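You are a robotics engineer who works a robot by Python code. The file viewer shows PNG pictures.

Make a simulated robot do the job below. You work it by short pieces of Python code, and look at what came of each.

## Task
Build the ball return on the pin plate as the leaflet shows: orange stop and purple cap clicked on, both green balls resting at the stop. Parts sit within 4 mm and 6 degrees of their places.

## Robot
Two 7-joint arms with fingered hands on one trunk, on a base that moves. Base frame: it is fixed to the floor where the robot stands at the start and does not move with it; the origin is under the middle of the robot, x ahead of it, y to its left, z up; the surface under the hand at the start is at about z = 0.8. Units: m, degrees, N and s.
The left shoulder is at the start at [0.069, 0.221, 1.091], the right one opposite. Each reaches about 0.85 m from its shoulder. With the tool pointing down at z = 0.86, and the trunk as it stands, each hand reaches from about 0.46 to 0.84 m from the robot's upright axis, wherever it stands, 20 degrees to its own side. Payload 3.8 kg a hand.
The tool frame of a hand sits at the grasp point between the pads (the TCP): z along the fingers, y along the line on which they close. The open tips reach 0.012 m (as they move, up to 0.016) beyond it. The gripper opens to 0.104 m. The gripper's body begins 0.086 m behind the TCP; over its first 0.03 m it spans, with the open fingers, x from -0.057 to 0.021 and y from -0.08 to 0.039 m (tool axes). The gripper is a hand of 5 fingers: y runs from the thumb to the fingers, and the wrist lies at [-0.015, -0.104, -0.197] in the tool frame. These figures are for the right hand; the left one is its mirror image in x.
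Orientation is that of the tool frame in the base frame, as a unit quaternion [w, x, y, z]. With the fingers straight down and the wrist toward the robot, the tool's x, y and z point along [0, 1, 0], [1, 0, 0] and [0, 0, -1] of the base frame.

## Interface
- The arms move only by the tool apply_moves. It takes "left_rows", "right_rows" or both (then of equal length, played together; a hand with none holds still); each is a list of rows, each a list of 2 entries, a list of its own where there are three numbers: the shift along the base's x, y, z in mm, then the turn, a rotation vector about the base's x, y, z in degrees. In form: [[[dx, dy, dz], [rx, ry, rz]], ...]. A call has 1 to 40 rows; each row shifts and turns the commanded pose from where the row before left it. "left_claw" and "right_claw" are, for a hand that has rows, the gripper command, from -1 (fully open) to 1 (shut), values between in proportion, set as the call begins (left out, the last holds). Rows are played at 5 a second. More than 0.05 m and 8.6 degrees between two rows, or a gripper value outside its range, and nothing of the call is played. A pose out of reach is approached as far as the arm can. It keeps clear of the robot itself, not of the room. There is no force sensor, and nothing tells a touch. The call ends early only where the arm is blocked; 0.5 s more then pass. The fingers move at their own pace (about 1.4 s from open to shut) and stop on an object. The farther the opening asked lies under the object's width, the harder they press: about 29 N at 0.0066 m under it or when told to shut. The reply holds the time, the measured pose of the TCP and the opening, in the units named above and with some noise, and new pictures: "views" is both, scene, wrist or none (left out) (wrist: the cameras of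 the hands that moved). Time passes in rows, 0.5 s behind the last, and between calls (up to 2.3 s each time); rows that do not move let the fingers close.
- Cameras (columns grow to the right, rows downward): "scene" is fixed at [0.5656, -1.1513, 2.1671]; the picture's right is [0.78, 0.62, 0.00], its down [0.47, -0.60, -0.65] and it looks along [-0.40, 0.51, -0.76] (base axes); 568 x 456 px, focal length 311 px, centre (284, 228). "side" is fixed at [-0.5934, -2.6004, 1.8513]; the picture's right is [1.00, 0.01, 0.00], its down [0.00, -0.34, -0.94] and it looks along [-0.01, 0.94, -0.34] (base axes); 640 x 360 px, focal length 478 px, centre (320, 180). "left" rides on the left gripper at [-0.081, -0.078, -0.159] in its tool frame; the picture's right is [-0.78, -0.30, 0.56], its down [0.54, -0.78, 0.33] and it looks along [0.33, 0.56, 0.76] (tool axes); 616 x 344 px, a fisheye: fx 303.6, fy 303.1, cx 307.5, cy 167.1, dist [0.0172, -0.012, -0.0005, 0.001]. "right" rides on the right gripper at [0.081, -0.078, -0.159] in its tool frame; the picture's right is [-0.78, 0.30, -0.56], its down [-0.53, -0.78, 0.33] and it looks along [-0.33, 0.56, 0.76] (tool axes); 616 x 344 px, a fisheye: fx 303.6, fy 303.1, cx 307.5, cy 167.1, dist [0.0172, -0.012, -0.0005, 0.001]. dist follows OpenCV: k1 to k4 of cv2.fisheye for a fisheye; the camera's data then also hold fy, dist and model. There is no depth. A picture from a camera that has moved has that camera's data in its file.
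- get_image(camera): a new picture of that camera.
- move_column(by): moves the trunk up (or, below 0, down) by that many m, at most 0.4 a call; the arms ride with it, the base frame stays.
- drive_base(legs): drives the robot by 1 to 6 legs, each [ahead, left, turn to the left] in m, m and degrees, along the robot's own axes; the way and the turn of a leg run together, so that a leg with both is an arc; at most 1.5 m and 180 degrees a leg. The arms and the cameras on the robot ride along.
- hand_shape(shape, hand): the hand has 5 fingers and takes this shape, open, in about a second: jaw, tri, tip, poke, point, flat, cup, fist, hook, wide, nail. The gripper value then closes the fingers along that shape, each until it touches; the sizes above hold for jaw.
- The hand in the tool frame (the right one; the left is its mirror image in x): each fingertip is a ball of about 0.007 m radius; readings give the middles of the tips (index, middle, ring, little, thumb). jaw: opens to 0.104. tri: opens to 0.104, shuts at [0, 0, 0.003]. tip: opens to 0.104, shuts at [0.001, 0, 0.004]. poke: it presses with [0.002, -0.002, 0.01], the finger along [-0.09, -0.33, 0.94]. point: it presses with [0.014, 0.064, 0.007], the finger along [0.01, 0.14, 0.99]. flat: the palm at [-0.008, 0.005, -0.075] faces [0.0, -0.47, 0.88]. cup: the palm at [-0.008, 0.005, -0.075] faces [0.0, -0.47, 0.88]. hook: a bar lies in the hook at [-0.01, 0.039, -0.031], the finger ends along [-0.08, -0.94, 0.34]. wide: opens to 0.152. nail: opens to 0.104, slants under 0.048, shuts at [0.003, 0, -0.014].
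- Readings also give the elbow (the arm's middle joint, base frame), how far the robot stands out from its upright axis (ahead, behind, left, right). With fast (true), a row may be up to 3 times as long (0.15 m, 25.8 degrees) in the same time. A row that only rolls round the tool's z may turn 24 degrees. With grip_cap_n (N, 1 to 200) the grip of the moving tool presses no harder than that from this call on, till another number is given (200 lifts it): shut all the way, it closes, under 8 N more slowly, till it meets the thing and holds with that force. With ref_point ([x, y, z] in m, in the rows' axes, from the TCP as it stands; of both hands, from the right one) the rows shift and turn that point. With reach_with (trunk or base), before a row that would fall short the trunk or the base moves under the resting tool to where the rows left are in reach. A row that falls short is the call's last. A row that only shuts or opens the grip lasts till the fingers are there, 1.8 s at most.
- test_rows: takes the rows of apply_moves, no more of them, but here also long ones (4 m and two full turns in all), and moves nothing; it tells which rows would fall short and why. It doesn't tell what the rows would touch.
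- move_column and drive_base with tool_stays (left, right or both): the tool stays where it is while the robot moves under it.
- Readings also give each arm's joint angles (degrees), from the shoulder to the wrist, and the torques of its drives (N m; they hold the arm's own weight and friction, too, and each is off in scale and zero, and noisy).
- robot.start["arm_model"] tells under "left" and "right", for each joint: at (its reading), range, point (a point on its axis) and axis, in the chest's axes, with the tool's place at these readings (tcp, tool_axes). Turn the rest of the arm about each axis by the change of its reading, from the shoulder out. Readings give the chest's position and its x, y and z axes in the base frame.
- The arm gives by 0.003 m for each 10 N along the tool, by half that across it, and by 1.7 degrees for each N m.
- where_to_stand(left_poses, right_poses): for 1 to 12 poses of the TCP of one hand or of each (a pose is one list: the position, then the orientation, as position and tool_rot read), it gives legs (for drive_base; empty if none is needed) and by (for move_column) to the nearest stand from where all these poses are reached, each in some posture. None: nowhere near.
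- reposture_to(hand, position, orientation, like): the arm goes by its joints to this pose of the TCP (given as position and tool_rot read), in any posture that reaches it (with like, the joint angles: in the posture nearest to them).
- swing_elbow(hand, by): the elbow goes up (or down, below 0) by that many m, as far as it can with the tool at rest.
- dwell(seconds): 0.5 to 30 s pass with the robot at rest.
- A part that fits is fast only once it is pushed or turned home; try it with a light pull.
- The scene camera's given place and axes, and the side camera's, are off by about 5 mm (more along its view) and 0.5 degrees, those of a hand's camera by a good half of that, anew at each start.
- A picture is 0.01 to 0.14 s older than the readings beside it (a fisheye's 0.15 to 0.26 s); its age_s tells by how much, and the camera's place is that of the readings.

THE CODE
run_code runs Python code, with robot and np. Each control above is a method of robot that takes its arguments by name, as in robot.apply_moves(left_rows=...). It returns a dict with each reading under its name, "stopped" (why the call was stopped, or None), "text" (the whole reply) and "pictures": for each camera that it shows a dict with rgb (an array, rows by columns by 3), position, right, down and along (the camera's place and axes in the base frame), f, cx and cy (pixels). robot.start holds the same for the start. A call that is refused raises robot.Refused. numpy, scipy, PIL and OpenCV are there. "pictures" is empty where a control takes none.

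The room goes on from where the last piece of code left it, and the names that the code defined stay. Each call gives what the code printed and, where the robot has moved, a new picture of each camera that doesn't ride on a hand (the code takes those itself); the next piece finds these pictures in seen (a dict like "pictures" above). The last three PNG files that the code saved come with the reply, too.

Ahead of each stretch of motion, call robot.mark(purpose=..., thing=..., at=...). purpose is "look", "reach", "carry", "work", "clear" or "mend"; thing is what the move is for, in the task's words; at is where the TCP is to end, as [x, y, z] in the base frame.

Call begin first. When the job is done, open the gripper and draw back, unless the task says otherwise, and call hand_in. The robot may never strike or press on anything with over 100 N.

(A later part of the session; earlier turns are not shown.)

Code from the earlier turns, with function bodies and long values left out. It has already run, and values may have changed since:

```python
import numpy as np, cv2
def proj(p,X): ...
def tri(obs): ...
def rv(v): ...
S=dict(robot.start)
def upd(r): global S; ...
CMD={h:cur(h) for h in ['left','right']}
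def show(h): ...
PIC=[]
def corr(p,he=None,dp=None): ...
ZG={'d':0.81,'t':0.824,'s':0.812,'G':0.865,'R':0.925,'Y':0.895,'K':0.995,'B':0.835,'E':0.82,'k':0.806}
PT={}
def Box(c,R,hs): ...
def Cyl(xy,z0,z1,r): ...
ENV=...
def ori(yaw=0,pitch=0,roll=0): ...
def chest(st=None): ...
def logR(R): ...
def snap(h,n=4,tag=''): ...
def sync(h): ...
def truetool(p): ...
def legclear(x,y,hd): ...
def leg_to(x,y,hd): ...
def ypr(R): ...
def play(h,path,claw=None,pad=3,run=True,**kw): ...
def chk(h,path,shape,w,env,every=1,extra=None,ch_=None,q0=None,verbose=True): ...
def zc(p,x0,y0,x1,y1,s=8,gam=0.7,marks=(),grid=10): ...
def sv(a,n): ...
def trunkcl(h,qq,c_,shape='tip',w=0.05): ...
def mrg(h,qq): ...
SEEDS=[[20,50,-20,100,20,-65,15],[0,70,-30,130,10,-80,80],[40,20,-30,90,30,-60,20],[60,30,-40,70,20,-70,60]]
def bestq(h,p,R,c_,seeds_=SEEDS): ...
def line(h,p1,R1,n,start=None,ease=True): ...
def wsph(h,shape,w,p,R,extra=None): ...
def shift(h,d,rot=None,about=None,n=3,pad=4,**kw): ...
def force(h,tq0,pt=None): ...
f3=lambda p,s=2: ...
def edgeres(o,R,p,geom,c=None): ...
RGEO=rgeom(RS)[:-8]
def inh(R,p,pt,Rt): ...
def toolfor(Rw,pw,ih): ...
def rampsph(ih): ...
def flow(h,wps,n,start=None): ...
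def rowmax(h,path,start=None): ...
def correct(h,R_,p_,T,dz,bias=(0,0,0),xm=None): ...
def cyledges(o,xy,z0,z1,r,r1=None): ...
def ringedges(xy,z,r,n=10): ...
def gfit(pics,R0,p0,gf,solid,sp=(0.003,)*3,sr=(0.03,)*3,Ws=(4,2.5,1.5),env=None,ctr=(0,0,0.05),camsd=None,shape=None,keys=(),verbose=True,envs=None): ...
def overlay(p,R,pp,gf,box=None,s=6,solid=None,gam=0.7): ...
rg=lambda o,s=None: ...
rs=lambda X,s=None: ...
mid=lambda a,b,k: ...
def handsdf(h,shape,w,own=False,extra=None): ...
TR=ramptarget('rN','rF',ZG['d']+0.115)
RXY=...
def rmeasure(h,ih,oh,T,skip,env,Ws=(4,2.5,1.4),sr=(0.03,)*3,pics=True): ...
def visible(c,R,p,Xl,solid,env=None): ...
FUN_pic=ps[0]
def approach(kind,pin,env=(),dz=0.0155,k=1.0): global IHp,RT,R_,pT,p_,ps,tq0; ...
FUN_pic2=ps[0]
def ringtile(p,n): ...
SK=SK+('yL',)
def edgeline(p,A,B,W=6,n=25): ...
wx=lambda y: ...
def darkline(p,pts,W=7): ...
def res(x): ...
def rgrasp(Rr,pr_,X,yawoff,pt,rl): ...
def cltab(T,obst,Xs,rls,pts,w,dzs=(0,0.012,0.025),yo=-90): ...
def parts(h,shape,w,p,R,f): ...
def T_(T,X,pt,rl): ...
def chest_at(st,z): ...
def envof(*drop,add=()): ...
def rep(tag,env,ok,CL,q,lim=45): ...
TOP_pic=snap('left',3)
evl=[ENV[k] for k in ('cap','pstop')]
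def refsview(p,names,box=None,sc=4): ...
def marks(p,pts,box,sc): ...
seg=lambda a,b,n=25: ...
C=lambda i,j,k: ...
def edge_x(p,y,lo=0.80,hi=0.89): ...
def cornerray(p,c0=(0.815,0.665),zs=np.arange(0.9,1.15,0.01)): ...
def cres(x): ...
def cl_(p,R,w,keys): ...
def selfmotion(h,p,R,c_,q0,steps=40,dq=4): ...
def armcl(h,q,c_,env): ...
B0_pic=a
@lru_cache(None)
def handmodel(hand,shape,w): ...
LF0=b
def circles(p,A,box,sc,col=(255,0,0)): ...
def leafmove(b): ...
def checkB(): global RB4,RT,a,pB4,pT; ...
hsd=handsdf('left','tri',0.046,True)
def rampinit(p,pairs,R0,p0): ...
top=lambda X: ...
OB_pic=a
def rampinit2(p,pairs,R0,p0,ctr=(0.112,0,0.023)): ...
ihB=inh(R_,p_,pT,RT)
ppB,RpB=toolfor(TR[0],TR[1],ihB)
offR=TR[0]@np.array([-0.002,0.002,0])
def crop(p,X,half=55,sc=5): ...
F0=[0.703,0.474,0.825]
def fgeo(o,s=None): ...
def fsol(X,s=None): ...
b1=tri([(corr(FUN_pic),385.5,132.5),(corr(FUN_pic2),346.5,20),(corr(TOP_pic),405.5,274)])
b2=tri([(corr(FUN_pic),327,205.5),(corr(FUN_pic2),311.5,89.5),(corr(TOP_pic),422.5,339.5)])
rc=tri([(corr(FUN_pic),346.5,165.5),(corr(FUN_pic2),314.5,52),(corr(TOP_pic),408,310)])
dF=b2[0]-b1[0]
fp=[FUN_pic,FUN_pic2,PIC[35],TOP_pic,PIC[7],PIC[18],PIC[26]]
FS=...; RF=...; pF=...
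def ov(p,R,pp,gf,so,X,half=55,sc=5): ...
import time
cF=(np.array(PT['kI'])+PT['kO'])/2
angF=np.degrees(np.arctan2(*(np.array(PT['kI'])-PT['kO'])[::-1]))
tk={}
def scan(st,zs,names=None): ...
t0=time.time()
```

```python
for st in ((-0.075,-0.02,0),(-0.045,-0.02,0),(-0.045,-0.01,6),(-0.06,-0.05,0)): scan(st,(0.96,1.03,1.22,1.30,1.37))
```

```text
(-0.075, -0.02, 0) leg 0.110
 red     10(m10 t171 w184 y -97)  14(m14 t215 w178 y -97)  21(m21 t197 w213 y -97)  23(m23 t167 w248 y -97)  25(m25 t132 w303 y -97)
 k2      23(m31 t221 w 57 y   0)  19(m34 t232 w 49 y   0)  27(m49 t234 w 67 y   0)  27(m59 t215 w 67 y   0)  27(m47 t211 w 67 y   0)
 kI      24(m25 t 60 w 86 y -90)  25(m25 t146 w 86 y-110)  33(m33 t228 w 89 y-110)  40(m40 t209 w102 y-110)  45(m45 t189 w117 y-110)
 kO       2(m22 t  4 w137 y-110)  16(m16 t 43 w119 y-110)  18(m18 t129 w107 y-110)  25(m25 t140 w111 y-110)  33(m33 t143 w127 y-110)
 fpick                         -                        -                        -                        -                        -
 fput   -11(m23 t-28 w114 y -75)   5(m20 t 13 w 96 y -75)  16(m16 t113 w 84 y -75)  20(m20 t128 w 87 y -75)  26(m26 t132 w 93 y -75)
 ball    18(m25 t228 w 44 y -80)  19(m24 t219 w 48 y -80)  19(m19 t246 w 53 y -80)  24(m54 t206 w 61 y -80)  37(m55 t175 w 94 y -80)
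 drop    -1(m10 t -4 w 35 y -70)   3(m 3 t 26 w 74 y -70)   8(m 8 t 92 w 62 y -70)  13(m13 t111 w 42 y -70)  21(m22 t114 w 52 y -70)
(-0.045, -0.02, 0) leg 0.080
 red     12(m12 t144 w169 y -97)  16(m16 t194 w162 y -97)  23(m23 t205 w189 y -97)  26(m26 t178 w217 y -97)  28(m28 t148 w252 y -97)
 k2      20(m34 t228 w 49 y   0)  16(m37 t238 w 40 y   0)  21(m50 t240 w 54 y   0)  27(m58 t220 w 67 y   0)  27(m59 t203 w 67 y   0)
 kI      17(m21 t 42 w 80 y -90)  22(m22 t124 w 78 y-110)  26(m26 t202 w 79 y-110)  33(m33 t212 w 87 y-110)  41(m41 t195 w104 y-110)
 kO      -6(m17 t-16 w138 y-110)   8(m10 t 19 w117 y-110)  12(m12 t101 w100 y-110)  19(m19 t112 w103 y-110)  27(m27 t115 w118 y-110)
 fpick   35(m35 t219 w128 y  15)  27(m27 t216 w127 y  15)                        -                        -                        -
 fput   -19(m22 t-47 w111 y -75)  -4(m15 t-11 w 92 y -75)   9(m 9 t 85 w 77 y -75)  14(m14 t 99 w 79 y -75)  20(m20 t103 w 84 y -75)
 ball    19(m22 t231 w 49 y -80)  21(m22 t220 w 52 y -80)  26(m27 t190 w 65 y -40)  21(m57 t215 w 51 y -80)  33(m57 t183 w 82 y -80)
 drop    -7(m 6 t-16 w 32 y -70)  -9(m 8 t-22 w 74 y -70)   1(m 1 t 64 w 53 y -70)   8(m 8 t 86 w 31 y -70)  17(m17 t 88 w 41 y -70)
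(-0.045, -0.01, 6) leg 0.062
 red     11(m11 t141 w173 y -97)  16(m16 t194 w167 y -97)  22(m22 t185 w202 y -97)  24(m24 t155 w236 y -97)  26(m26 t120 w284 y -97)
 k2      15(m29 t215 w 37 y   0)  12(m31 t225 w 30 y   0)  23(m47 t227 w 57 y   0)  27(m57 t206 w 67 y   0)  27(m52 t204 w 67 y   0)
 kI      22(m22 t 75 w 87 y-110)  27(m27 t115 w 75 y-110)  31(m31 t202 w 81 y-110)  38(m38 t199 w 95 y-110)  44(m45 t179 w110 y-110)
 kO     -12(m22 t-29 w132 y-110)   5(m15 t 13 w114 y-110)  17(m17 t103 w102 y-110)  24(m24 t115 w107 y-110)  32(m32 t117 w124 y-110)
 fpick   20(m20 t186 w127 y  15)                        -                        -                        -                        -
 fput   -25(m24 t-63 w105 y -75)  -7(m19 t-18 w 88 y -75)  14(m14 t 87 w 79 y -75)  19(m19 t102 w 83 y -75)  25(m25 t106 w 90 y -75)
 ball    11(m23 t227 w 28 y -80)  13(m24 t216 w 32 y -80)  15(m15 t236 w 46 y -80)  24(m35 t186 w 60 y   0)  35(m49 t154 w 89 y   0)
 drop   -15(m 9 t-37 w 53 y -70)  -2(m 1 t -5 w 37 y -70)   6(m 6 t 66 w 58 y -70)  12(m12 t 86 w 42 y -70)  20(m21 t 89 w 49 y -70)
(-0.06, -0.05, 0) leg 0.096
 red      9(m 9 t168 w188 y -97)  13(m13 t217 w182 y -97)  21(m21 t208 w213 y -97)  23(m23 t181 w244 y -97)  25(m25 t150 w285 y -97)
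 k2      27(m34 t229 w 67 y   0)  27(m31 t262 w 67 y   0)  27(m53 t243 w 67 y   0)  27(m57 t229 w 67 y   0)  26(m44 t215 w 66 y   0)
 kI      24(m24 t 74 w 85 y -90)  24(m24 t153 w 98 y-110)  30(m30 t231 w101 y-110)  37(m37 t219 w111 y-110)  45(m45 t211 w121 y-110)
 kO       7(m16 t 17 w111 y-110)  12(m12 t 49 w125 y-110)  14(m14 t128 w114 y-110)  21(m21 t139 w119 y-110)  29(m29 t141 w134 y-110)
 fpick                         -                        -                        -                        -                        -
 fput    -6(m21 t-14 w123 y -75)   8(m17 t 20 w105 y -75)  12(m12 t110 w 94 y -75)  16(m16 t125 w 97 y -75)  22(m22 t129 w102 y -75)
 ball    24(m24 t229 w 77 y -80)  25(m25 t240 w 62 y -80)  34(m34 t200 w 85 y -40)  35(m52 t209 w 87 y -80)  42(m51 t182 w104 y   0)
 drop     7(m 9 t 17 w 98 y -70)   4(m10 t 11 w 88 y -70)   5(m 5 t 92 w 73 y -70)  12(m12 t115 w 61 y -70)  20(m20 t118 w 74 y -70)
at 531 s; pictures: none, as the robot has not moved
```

```python
S6=(-0.048,-0.02,0); Z6=1.365; stn=tuple(S['robot x, y, heading']); print(leg_to(*S6),legclear(*S6))
ENV['funnel']=Cyl(pF[:2],0.8,0.836,0.0365); ENV['funarm']=Box(pF+[0,0,0.007],RF,[0.066,0.012,0.007]); envC=envof('rampB')
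pl,Rl=CMD['left']; zc0=chest()[0][2]; sph=rampsph(ihB)
for via in ((np.array([0.575,0.335,1.03]),ori(-35,2,-12)),(np.array([0.60,0.345,1.02]),ori(-30,0,-15))):
    pth=flow('left',[(pl+[-0.03,0.005,0.04],mid(Rl,via[1],0.3)),via],14)
    ok,CL,qq=chk('left',pth,'tri',0.046,envC,verbose=False,extra=sph); rep('lift',envC,ok,CL,qq)
    for k in np.linspace(0,1,4)[1:]:
        st=np.array(stn)+(np.array(S6)-stn)*k; ok,CL,qq=chk('left',[via],'tri',0.046,envC,verbose=False,ch_=chest_at(st,zc0),q0=qq,extra=sph)
    rep('drive',envC,ok,CL,qq)
    for k in np.linspace(0,1,5)[1:]:
        ok,CL,qq=chk('left',[via],'tri',0.046,envC,verbose=False,ch_=chest_at(S6,zc0+(Z6-zc0)*k),q0=qq,extra=sph); rep('col',envC,ok,CL,qq)
    c6=chest_at(S6,Z6)
    wps=[(np.array([0.46,0.20,1.04]),ori(-75,-4,-22)),(ppB+offR+[-0.004,0.02,0.07],RpB),(ppB+offR+[0,0,0.04],RpB)]
    path4=flow('left',wps,22,start=via)
    ok,CL,q5=chk('left',path4+[(ppB+[0,0,0.02],RpB),(ppB,RpB)],'tri',0.046,envC,verbose=False,ch_=c6,q0=qq,extra=sph); rep('carry',envC,ok,CL[:-2],q5); print(trunkcl('left',q5,c6))
qr=np.array(S['right_joint angles'],float)
for k in np.linspace(0,1,6): ok,CL,qr=chk('right',[CMD['right']],'tri',0.02,envC,verbose=False,ch_=chest_at(S6,zc0+(Z6-zc0)*k),q0=qr); print(ok,qr.round(),int(mrg('right',qr)))
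```

```text
[-0.032715178488977946, -0.048280863171698093, 5.3] 0.08256959505117932
lift True [  66.   46.   -3.   85.   74. -106.  -12.] m9 {'wallB': 37, 'leaflet': 9}
drive True [  82.   39.  -13.   61.   68. -103.  -26.] m11 {}
col True [ 72.  37. -14.  57.  68. -96. -31.] m19 {}
col True [ 64.  35. -15.  50.  67. -88. -38.] m26 {}
col True [ 61.  32. -16.  40.  66. -81. -46.] m34 {}
col True [ 65.  26. -17.  18.  66. -72. -60.] m16 {}
carry True [  46.   10.  -35.   48.   67. -100.  -68.] m15 {'prF': 28, 'prN': 28, 'ryel': 17}
0.10914270210579352
lift True [  70.   44.   -5.   77.   70. -105.  -11.] m10 {'wallB': 37, 'leaflet': 9}
drive True [  88.   36.  -16.   48.   64. -100.  -27.] m14 {}
col True [ 79.  34. -17.  42.  64. -93. -33.] m22 {}
col True [ 76.  30. -18.  29.  63. -84. -42.] m26 {}
col False [ 80.  24. -19.   6.  62. -74. -56.] m3 {}
col False [ 72.  23. -19.   6.  65. -69. -59.] m3 {}
carry False [  46.   10.  -35.   48.   67. -100.  -68.] m15 {'prF': 28, 'prN': 28, 'ryel': 17}
0.10892630237525308
True [ 63.  73. -39. 118. 119. -45. -20.] 25
True [ 55.  70. -43. 115. 119. -41. -28.] 29
True [ 48.  67. -46. 110. 120. -39. -37.] 34
True [ 41.  62. -48. 104. 122. -37. -46.] 40
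True [ 36.  57. -49.  97. 124. -37. -56.] 40
True [ 31.  52. -49.  88. 126. -38. -65.] 38
at 531 s; pictures: none, as the robot has not moved
```

```python
show('left'); print(S['robot x, y, heading'],S['chest position'])
a=snap('left',3); pT,RT=truetool(a)[:2]
R_,p_,ob,_=gfit([a],RT@ihB[0],pT+RT@ihB[1],rg,rs,sp=(0.002,0.002,0.002),sr=(0.03,0.03,0.03),Ws=(2.5,1.8,1.4),envs=[[hsd]],ctr=(0.112,0,0.023))
for via in ((np.array([0.545,0.345,1.035]),ori(-35,4,-8)),(np.array([0.53,0.33,1.04]),ori(-35,6,-5))):
    pth=flow('left',[(pl+[-0.015,0.018,0.025],mid(Rl,via[1],0.25)),(np.array([0.65,0.385,0.98]),mid(Rl,via[1],0.65)),via],16); print(rowmax('left',pth))
    ok,CL,qq=chk('left',pth,'tri',0.046,envC,verbose=False,extra=sph); rep('lift',envC,ok,CL,qq)
    for k in np.linspace(0,1,4)[1:]:
        st=np.array(stn)+(np.array(S6)-stn)*k; ok,CL,qq=chk('left',[via],'tri',0.046,envC,verbose=False,ch_=chest_at(st,zc0),q0=qq,extra=sph)
    rep('drive',envC,ok,CL,qq)
    for k in np.linspace(0,1,4)[1:]:
        ok,CL,qq=chk('left',[via],'tri',0.046,envC,verbose=False,ch_=chest_at(S6,zc0+(Z6-zc0)*k),q0=qq,extra=sph); rep('col',envC,ok,CL,qq)
    wps=[(np.array([0.45,0.20,1.04]),ori(-72,-2,-18)),(ppB+offR+[-0.004,0.02,0.07],RpB),(ppB+offR+[0,0,0.04],RpB)]
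    path4=flow('left',wps,22,start=via)
    ok,CL,q5=chk('left',path4+[(ppB+[0,0,0.02],RpB),(ppB,RpB)],'tri',0.046,envC,verbose=False,ch_=c6,q0=qq,extra=sph); rep('carry',envC,ok,CL[:-2],q5); print(trunkcl('left',q5,c6))
```

```text
left t 530.7 pos [0.7251 0.3635 0.9136] err mm [ 0.1  1.5 -1.4] rot err [0.2 0.  0. ] w 0.0445 q [79.6, 34.2, -15.5, 44.5, 52.5, -81.2, -5.8] elbow [0.3352, 0.3773, 1.0129] tq [18.45, 2.34, 3.66, 7.03, 0.46, 0.78, 0.19] stopped None
[-0.0131, 0.0267, -5.3] [0.0234, 0.0252, 1.0913]
  fit n [253] rms 0.23 d mm [-0. -0.  0.] deg [ 0.03 -0.01  0.01] sd [0.1 0.1 0.3] [0.29 0.27 0.11] []
(np.float64(0.0195), np.float64(3.3))
lift True [  58.   50.    4.   95.   77. -105.  -11.] m10 {'wallB': 35, 'leaflet': 31}
drive True [  74.   44.   -9.   74.   72. -103.  -23.] m12 {}
col True [ 59.  42. -10.  71.  71. -92. -30.] m22 {}
col True [ 49.  39. -11.  63.  69. -83. -38.] m32 {}
col True [ 44.  34. -12.  52.  69. -74. -48.] m41 {}
carry True [ 47.  11. -37.  48.  70. -99. -67.] m16 {'prF': 28, 'prN': 28, 'ryel': 17}
0.11262878809329896
(np.float64(0.0215), np.float64(3.5))
lift True [  54.   51.    6.  103.   77. -103.   -8.] m12 {'wallB': 36, 'leaflet': 30}
drive True [  69.   46.   -7.   84.   74. -101.  -19.] m14 {}
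col True [ 52.  44.  -7.  82.  71. -90. -26.] m24 {}
col True [ 41.  41.  -8.  76.  69. -80. -34.] m34 {}
col True [ 35.  37. -10.  66.  68. -71. -43.] m43 {}
carry True [ 47.  11. -38.  48.  71. -98. -67.] m16 {'prF': 28, 'prN': 28, 'ryel': 17}
0.11337034915180283
at 531 s; pictures: none, as the robot has not moved
```

```python
via=(np.array([0.535,0.335,1.04]),ori(-35,5,-8))
pth=flow('left',[(pl+[-0.015,0.018,0.025],mid(Rl,via[1],0.25)),(np.array([0.65,0.385,0.98]),mid(Rl,via[1],0.65)),via],17)
ok,CL,qq=chk('left',pth,'tri',0.046,envC,verbose=False,extra=sph); rep('lift',envC,ok,CL,qq); t=play('left',pth,run=False)['text']; print(t[:40])
assert ok and CL.min()>0.02 and t.startswith('every')
robot.mark(purpose='carry',thing='ramp',at=[float(v) for v in ppB])
r=play('left',pth,pad=0)
r=upd(robot.drive_base(legs=[leg_to(*S6)],tool_stays='both')); print(r['stopped'],S['robot x, y, heading']); sync('left'); sync('right'); show('left'); show('right')
a=snap('left',2); sv(f3(a),'b.png')
```

```text
lift True [  56.   50.    5.   99.   78. -105.   -8.] m10 {'wallB': 35, 'leaflet': 31}
every row is in reach
left fingertips at
left t 534.6 pos [0.5339 0.3354 1.0381] err mm [-1.1  0.4 -1.9] rot err [ 0.4 -0.  -0.1] w 0.0428 q [55.8, 55.7, 1.8, 99.1, 82.6, -100.1, -7.4] elbow [0.2376, 0.4736, 0.9845] tq [11.96, 6.56, 6.43, 3.09, 0.35, 0.9, 0.13] stopped None
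None [-0.0432, -0.0189, 0.5]
left t 537.0 pos [0.5333 0.3352 1.0384] err mm [ 0.5 -0.5  1.5] rot err [-0.2 -0.1  0.1] w 0.0428 q [72.1, 47.8, -11.1, 80.3, 77.7, -99.9, -18.7] elbow [0.2093, 0.4159, 1.0027] tq [14.46, 4.92, 6.17, 5.07, 0.54, 0.91, 0.05] stopped None
right t 537.0 pos [ 0.4403 -0.1484  1.0178] err mm [-0.2  0.4  0.8] rot err [ 0.1 -0.  -0.1] w 0.0195 q [62.0, 74.2, -37.4, 119.4, 120.6, -44.6, -20.5] elbow [0.1178, -0.5124, 1.0339] tq [12.89, 2.89, 7.34, 0.19, 0.54, 1.12, -0.32] stopped None
at 537 s; pictures: scene, side, b.png
```

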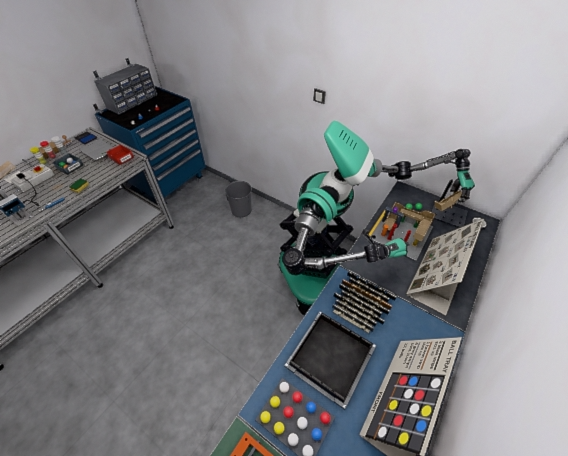

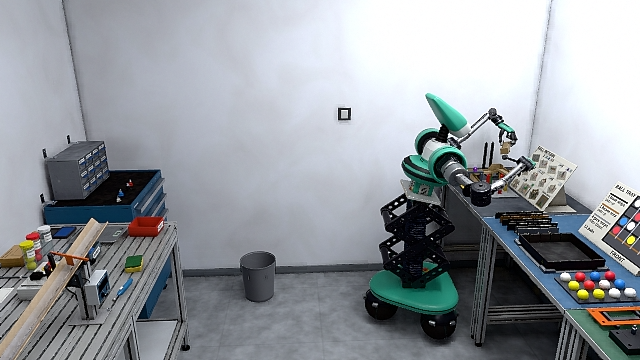

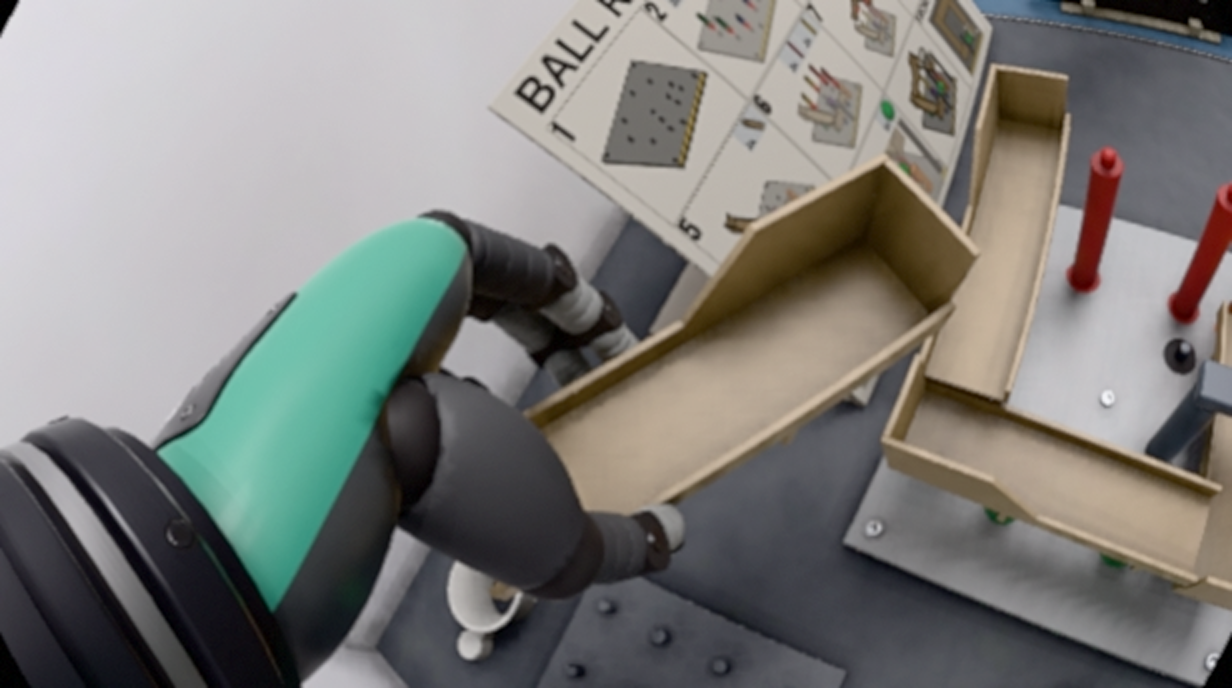

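```python
def rfit_multi(a,ih,ctr=(0.112,0,0.023),starts=((0,0,0),(0,0,-1.5),(0,0,1.5),(-3,-1,-1),(3,-1,-1),(-3,-1,1),(-6,-2,-1))):
    pT,RT=truetool(a)[:2]; Ri=RT@ih[0]; pi_=pT+RT@ih[1]; c=pi_+Ri@ctr; best=None; hsd=handsdf('left','tri',0.046,True)
    for s in starts:
        Rj=Ri@rv(s); Rk,pk,ob,_=gfit([a],Rj,c-Rj@ctr,rg,rs,sp=(0.002,)*3,sr=(0.04,)*3,Ws=(3,2,1.3),envs=[[hsd]],ctr=ctr,verbose=False)
        e=edgeres(ob[0],Rk,pk,RGEO); sc=(np.abs(e)<0.5).sum()
        if best is None or sc>best[0]: best=(sc,Rk,pk,np.sqrt(np.mean(e**2)),len(e))
    sc,Rk,pk=best[:3]; tips=a['tips']@RT.T+pT
    print('inl',sc,'of',best[4],'rms %.2f'%best[3],'turn',np.degrees(logR(Ri.T@Rk)).round(2),'tips',((tips-pk)@Rk*1000).round(1)[[0,1,4]].tolist()); return Rk,pk,pT,RT
a=snap('left',3); R_,p_,pT,RT=rfit_multi(a,ihB); sv(overlay(a,R_,p_,rg,solid=rs),'a.png')
```

```text
inl 228 of 251 rms 0.32 turn [-1.27 -1.25 -0.55] tips [[99.0, -28.8, 24.2], [115.9, -29.2, 17.4], [118.9, 29.4, 27.2]]
at 537 s; pictures: a.png
```

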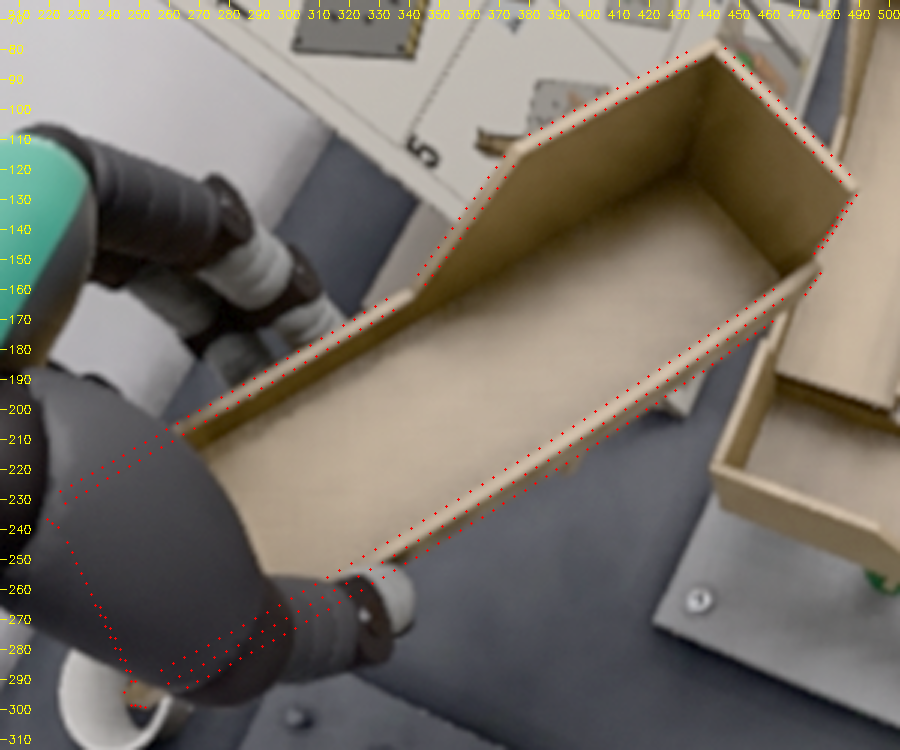

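```python
ihB=inh(R_,p_,pT,RT)
r=upd(robot.move_column(by=0.25,tool_stays='both')); print(r['stopped'],S['chest position'],S['trunk travel left (down, up)']); sync('left'); sync('right'); show('left'); show('right')
a=snap('left',3); R_,p_,pT,RT=rfit_multi(a,ihB); ihB=inh(R_,p_,pT,RT); sph=rampsph(ihB)
ppB,RpB=toolfor(TR[0],TR[1],ihB); print(ppB,ypr(RpB))
A=wsph('left','tri',0.046,ppB,RpB); print({k:int(1000*(ENV[k](A[:,:3])-A[:,3]).min()) for k in ('ryel','prF','prN')})
wps=[(np.array([0.45,0.20,1.04]),ori(-72,-2,-19)),(ppB+offR+[-0.004,0.018,0.066],RpB),(ppB+offR+[0,0,0.036],RpB)]
path4=flow('left',wps,22); print(rowmax('left',path4))
ok,CL,q5=chk('left',path4+[(ppB+[0,0,0.02],RpB),(ppB,RpB)],'tri',0.046,envC,verbose=False,extra=sph); rep('carry',envC,ok,CL[:-2],q5)
print(play('left',path4+[(ppB,RpB)],run=False)['text'][:60])
```

```text
None [-0.0748, -0.0192, 1.3455] [-0.416, 0.04]
left t 541.2 pos [0.5337 0.335  1.0373] err mm [ 0.5 -0.4  0.2] rot err [-0.1 -0.   0. ] w 0.0428 q [40.7, 38.9, -14.9, 62.5, 73.3, -72.9, -41.8] elbow [0.1344, 0.382, 1.1843] tq [16.12, 6.66, 6.01, 7.1, 0.74, 0.53, 0.16] stopped None
right t 541.2 pos [ 0.4398 -0.1485  1.0164] err mm [-1.   0.2  0.6] rot err [ 0.1 -0.1 -0.1] w 0.0195 q [31.0, 53.9, -47.7, 91.6, 125.3, -37.4, -62.5] elbow [0.0822, -0.461, 1.1914] tq [14.69, 4.44, 6.28, 3.86, 0.62, 0.63, -0.29] stopped None
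inl 227 of 252 rms 0.31 turn [ 0.17  0.69 -0.3 ] tips [[99.0, -28.9, 24.0], [116.0, -29.3, 17.4], [118.7, 29.4, 27.1]]
[0.3986 0.0717 0.951 ] [-95.8086  -6.0302 -25.269 ]
{'ryel': 5, 'prF': 27, 'prN': 36}
(np.float64(0.0204), np.float64(4.5))
carry True [ 48.  13. -41.  52.  74. -99. -62.] m15 {'prF': 24, 'prN': 24, 'ryel': 13}
every row is in reach
left fingertips at the last pose, as n
at 541 s; pictures: scene, side
```

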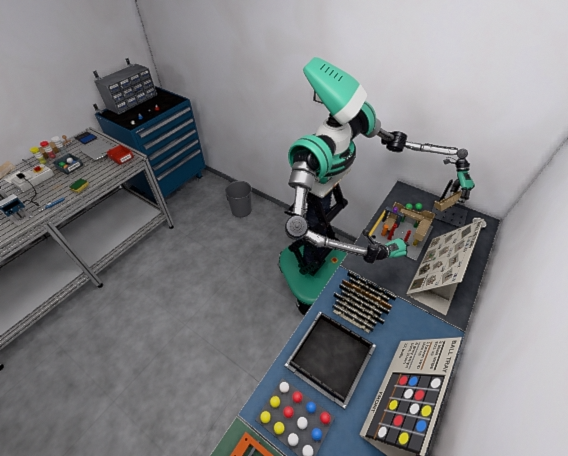

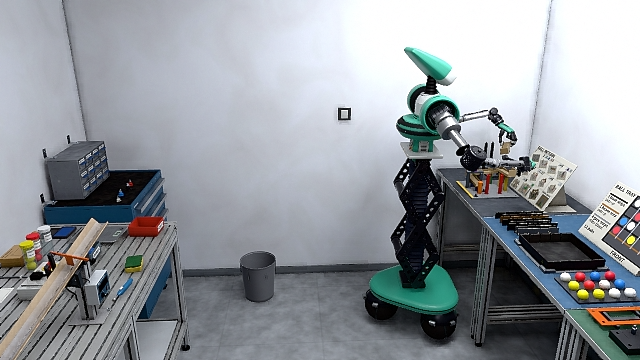

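```python
r=play('left',path4,pad=4)
def rmeas2(ih,T,Ws=(2.5,1.8,1.3)):
    a=snap('left',2); R1,p1,pT1,RT1=rfit_multi(a,ih); ih=inh(R1,p1,pT1,RT1)
    return rmeasure('left',ih,'right',T,SK,evl,Ws=Ws)
R_,p_,ps,pT,RT=rmeas2(ihB,TR); sv(np.vstack([ps[0]['rgb'],ps[1]['rgb']]),'c.png')
```

```text
left t 546.5 pos [0.3956 0.0727 0.9883] err mm [-0.8 -0.9  1.3] rot err [-0.2 -0.3 -0.1] w 0.0428 q [48.0, 15.2, -39.0, 60.2, 75.4, -103.1, -56.9] elbow [0.194, 0.2579, 1.1691] tq [16.21, -1.43, 4.91, 6.48, 0.89, -0.01, 0.05] stopped None
inl 228 of 252 rms 0.30 turn [ 0.2  -0.32 -0.26] tips [[99.3, -28.8, 24.6], [116.2, -29.1, 17.9], [118.7, 29.6, 27.3]]
   epnp left ['kI'] [135, 145, 21, 50] [ 0.11 -0.07 -0.26  0.05  0.09 -0.06] res 0.39
   epnp right ['kO'] [181, 157, 12, 74, 80, 48, 9, 142] [ 0.45  0.42 -0.09 -0.13 -0.01  0.07] res 0.35
  fit n [252, 206] rms 0.43 d mm [0.  0.  0.1] deg [ 0.08 -0.13  0.02] sd [0.1 0.1 0.2] [0.18 0.12 0.08] [-0.4 -1.3  0.2]
  socket errors mm [[-3.4, 1.6, 37.2], [-3.4, 1.4, 37.9]] rot deg (base) [ 0.02 -0.5  -0.17]
at 547 s; pictures: scene, side, a.png, b.png, c.png
```

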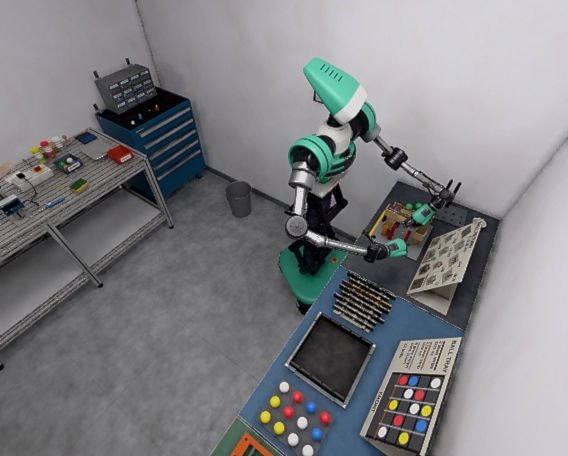

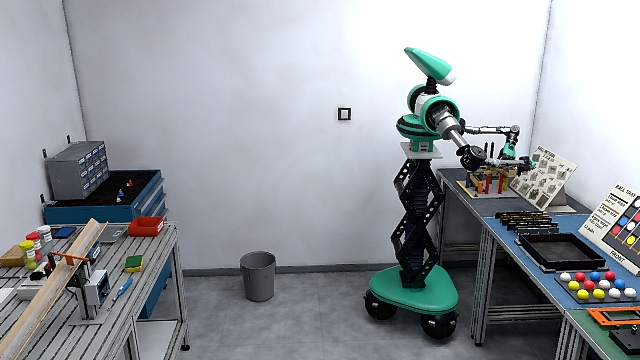

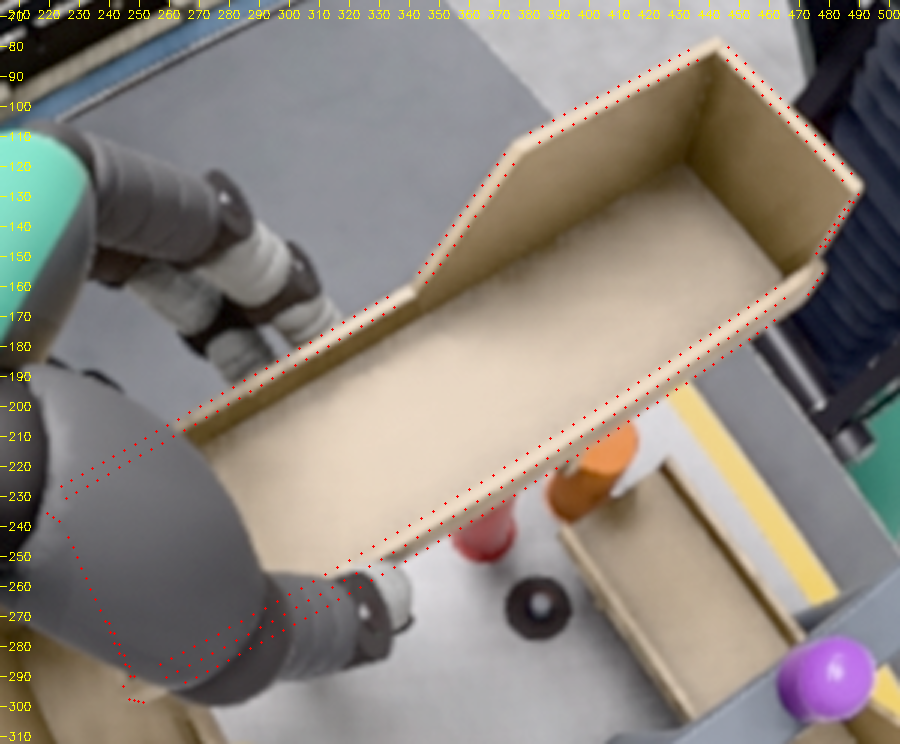

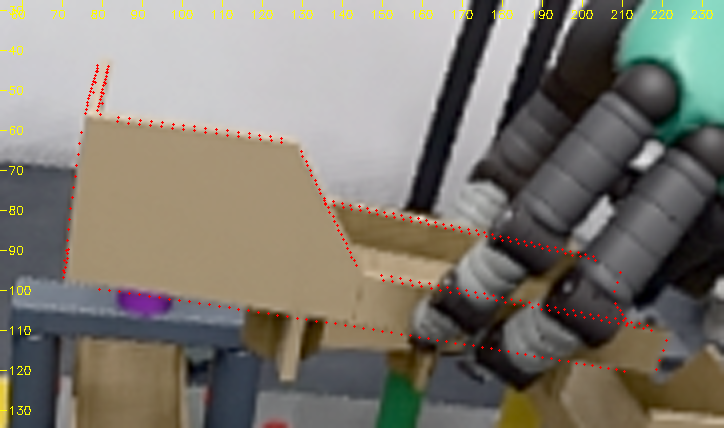

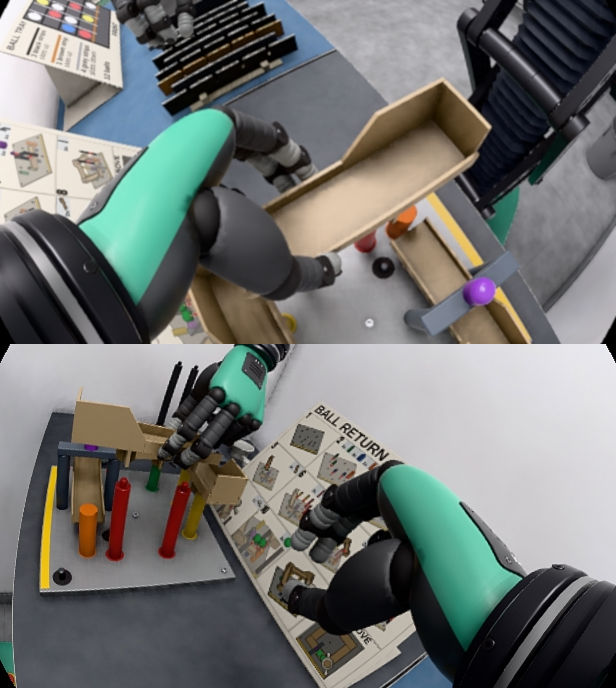

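```python
ihB=inh(R_,p_,pT,RT)
p1,R1=correct('left',R_,p_,TR,0.015,bias=(-0.0012,0.0010,0)); print((p1-CMD['left'][0])*1000)
r=play('left',line('left',p1,R1,6),pad=4); tq0=np.array(S['left_joint torques'])
R_,p_,ps,pT,RT=rmeas2(ihB,TR); sv(zc(ps[1],100,30,270,170,6),'c.png'); print(S['left_fingertips'])
```

```text
[  2.4328  -0.447  -22.6511]
left t 548.6 pos [0.4008 0.0718 0.9643] err mm [ 2.  -1.3 -0. ] rot err [-0.2 -0.1 -0.1] w 0.0428 q [48.8, 13.1, -40.0, 53.5, 74.2, -101.1, -60.8] elbow [0.1935, 0.2537, 1.1714] tq [16.08, -1.22, 4.78, 6.25, 0.87, -0.03, 0.12] stopped None
inl 229 of 250 rms 0.29 turn [-0.01  0.08 -0.01] tips [[99.2, -28.9, 24.5], [116.1, -29.2, 17.8], [118.6, 29.5, 27.1]]
   epnp left ['kI'] [144, 145, 14, 41] [-0.25 -0.18  0.51  0.19  0.08  0.04] res 0.38
   epnp right ['kO'] [156, 106, 41, 59, 74, 48, 69] [ 0.03  0.43  0.13 -0.14  0.03  0.03] res 0.30
  fit n [250, 230] rms 0.39 d mm [ 0.2 -0.  -0.2] deg [-0.78  0.41  0.05] sd [0.1 0.1 0.2] [0.18 0.12 0.08] [-0.2  0.1 -1.3]
  socket errors mm [[0.2, 0.3, 12.8], [0.2, -0.0, 11.8]] rot deg (base) [-0.78  0.64 -0.24]
[[-0.01, 0.0303, 0.0039], [0.0081, 0.0284, 0.0029], [0.0246, -0.0039, -0.0653], [0.0366, -0.0049, -0.07], [-0.0002, -0.0305, 0.003]]
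at 549 s; pictures: scene, side, a.png, b.png, c.png
```

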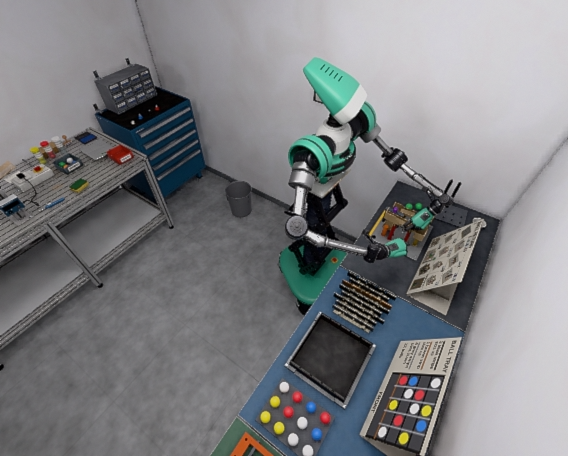

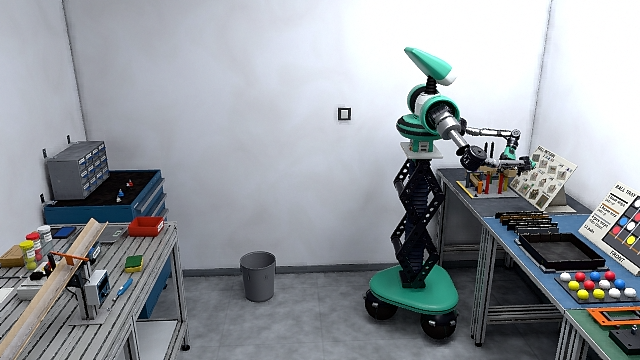

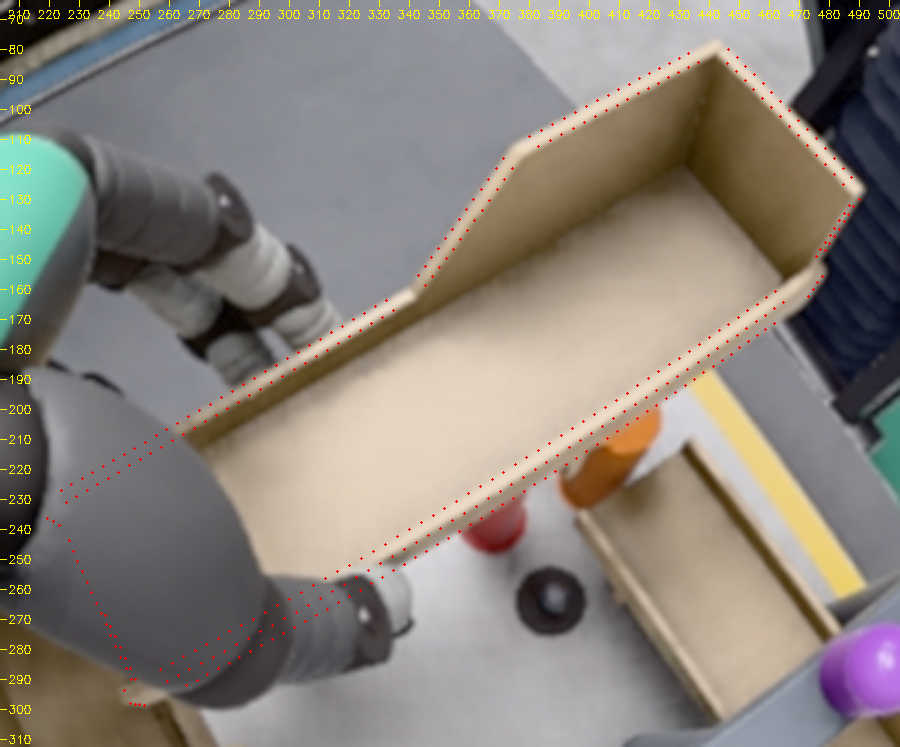

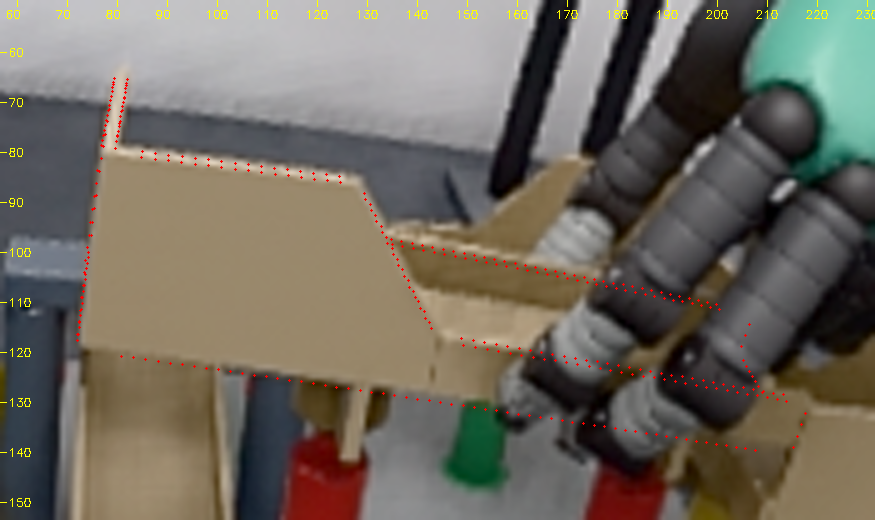

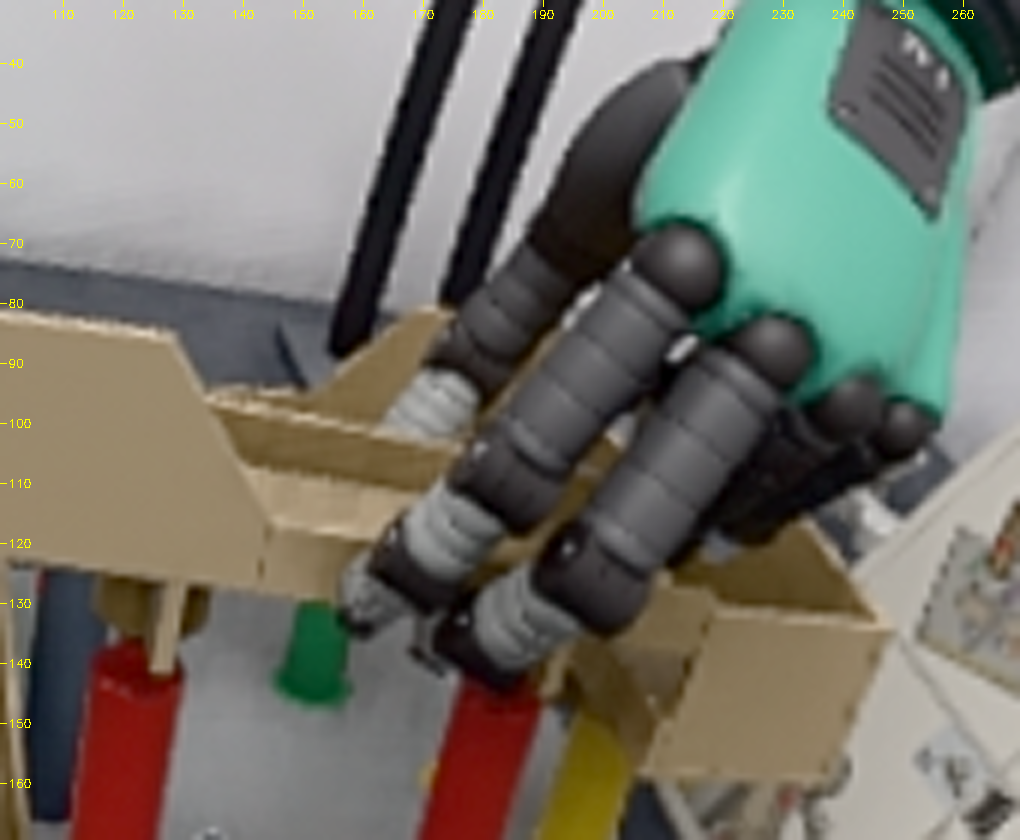

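```python
ihB=inh(R_,p_,pT,RT); p0,R0=CMD['left']; R1=rv([0.4,-0.4,0])@R0
r=play('left',[(p0+[-0.0002,0,-0.0015],R1),(p0+[-0.0003,0,-0.0035],R1),(p0+[-0.0003,0,-0.0058],R1)],pad=3); print('F',force('left',tq0))
R_,p_,ps,pT,RT=rmeas2(ihB,TR); sv(zc(ps[1],100,30,270,170,6),'c.png')
```

```text
left t 549.9 pos [0.3987 0.072  0.9603] err mm [ 0.2 -1.1  1.8] rot err [-0.1  0.1  0. ] w 0.0426 q [48.2, 13.2, -40.2, 53.9, 73.8, -100.4, -61.0] elbow [0.193, 0.2498, 1.1691] tq [16.82, -1.53, 4.9, 6.59, 0.84, -0.06, 0.06] stopped None
F [-0.5 -0.3 -1.1]
inl 230 of 253 rms 0.28 turn [ 0.53 -0.42 -0.68] tips [[99.2, -29.0, 24.3], [116.1, -29.1, 17.7], [119.7, 28.5, 26.8]]
   epnp left ['kI'] [133, 144, 13, 6, 38] [-0.12  0.08  0.73  0.08  0.06 -0.02] res 0.37
   epnp right ['kO'] [143, 102, 44, 56, 69, 48, 64] [ 0.19  0.42 -0.01 -0.14  0.03  0.04] res 0.31
  fit n [253, 214] rms 0.40 d mm [ 0.1 -0.1 -0.3] deg [-0.49  0.47 -0.05] sd [0.1 0.1 0.2] [0.18 0.12 0.08] [-0.1  0.7 -1.1]
  socket errors mm [[-0.4, 1.3, 7.5], [-0.4, 0.0, 7.0]] rot deg (base) [-0.35  0.33 -0.93]
at 550 s; pictures: scene, side, a.png, b.png, c.png
```

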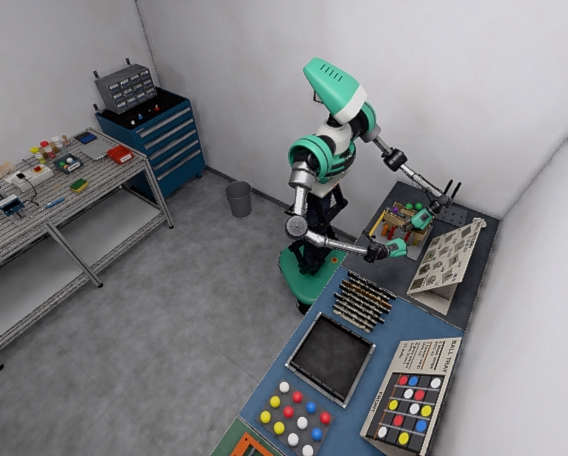

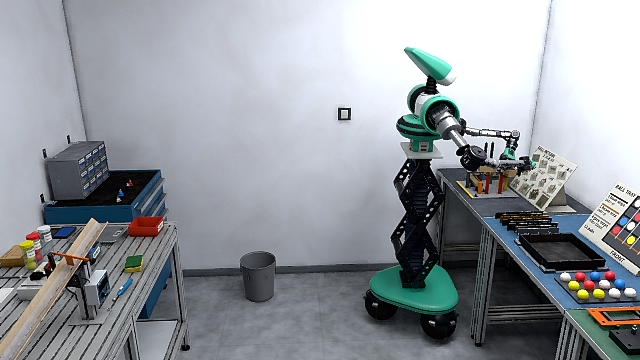

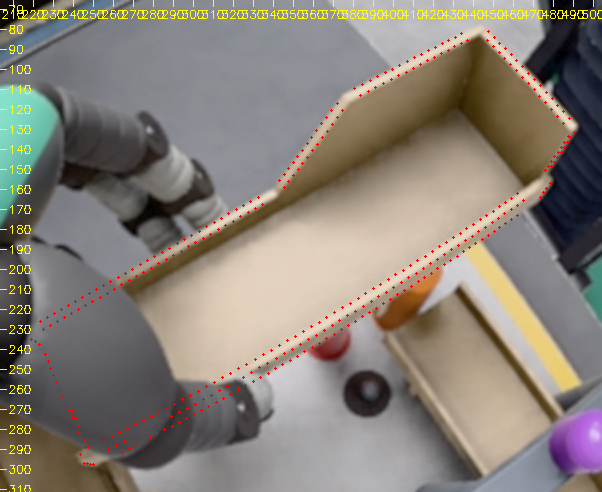

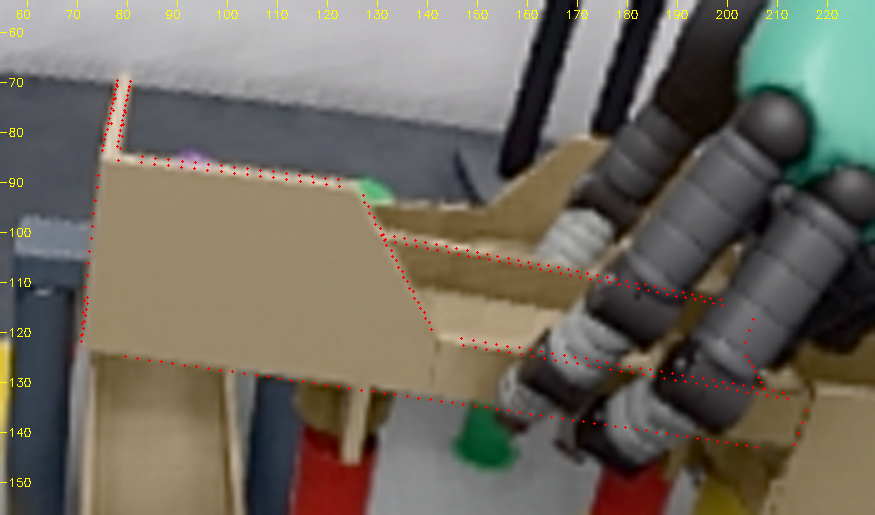

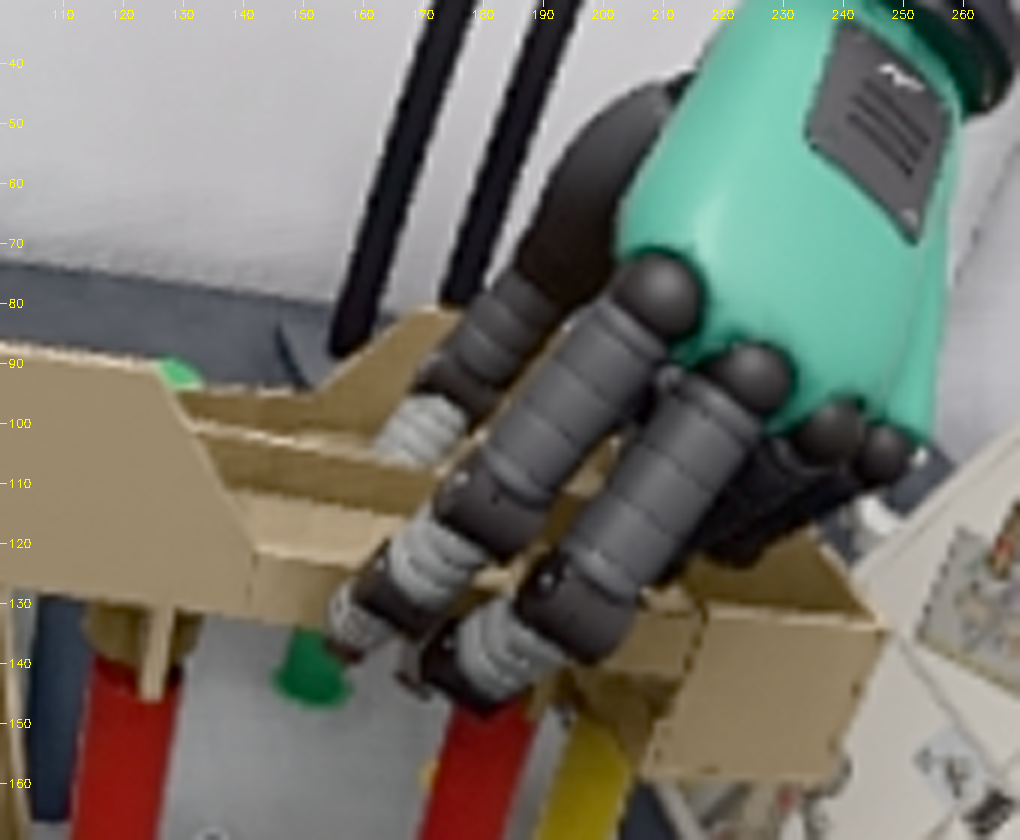

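```python
ihB=inh(R_,p_,pT,RT); p0,R0=CMD['left']
robot.mark(purpose='work',thing='ramp',at=[float(v) for v in p0+[0,0,-0.008]])
r=shift('left',[0,-0.0004,-0.0098],rot=rv([0,0,0.5]),n=5,pad=3); print('F',force('left',tq0))
R_,p_,ps,pT,RT=rmeas2(ihB,TR); sv(zc(ps[1],100,30,270,170,6),'c.png'); print(S['left_fingertips'])
```

```text
left t 551.6 pos [0.3985 0.0716 0.9509] err mm [-0.  -1.1  2.2] rot err [-0.4 -0.1 -0.1] w 0.0431 q [47.9, 12.8, -40.3, 52.6, 73.4, -99.4, -61.7] elbow [0.1952, 0.2516, 1.1658] tq [15.2, -1.34, 4.84, 5.65, 0.47, 0.0, 0.0] stopped None
F [-0.  -0.6  2.2]
inl 233 of 253 rms 0.30 turn [ 0.55 -0.07  0.55] tips [[100.1, -27.9, 22.9], [116.2, -29.4, 17.3], [118.4, 29.0, 26.4]]
   epnp left ['kI'] [128, 146, 11, 37] [-0.26  0.04  0.82  0.02  0.04 -0.04] res 0.38
   epnp right ['kO'] [127, 95, 85, 49, 65, 46, 45] [ 0.55  0.45 -0.43 -0.09  0.02  0.03] res 0.33
  fit n [253, 228] rms 0.45 d mm [ 0.1 -0.  -0.2] deg [-0.53  0.35  0.01] sd [0.1 0.1 0.2] [0.18 0.12 0.08] [-0.1 -0.4 -0.5]
  socket errors mm [[-0.8, -0.5, 0.6], [-0.8, -0.3, -0.2]] rot deg (base) [-0.32  0.58  0.15]
[[-0.0089, 0.029, 0.0046], [0.0081, 0.0284, 0.0029], [0.0246, -0.0039, -0.0653], [0.0366, -0.0049, -0.07], [0.0, -0.0302, 0.0033]]
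at 552 s; pictures: scene, side, a.png, b.png, c.png
```

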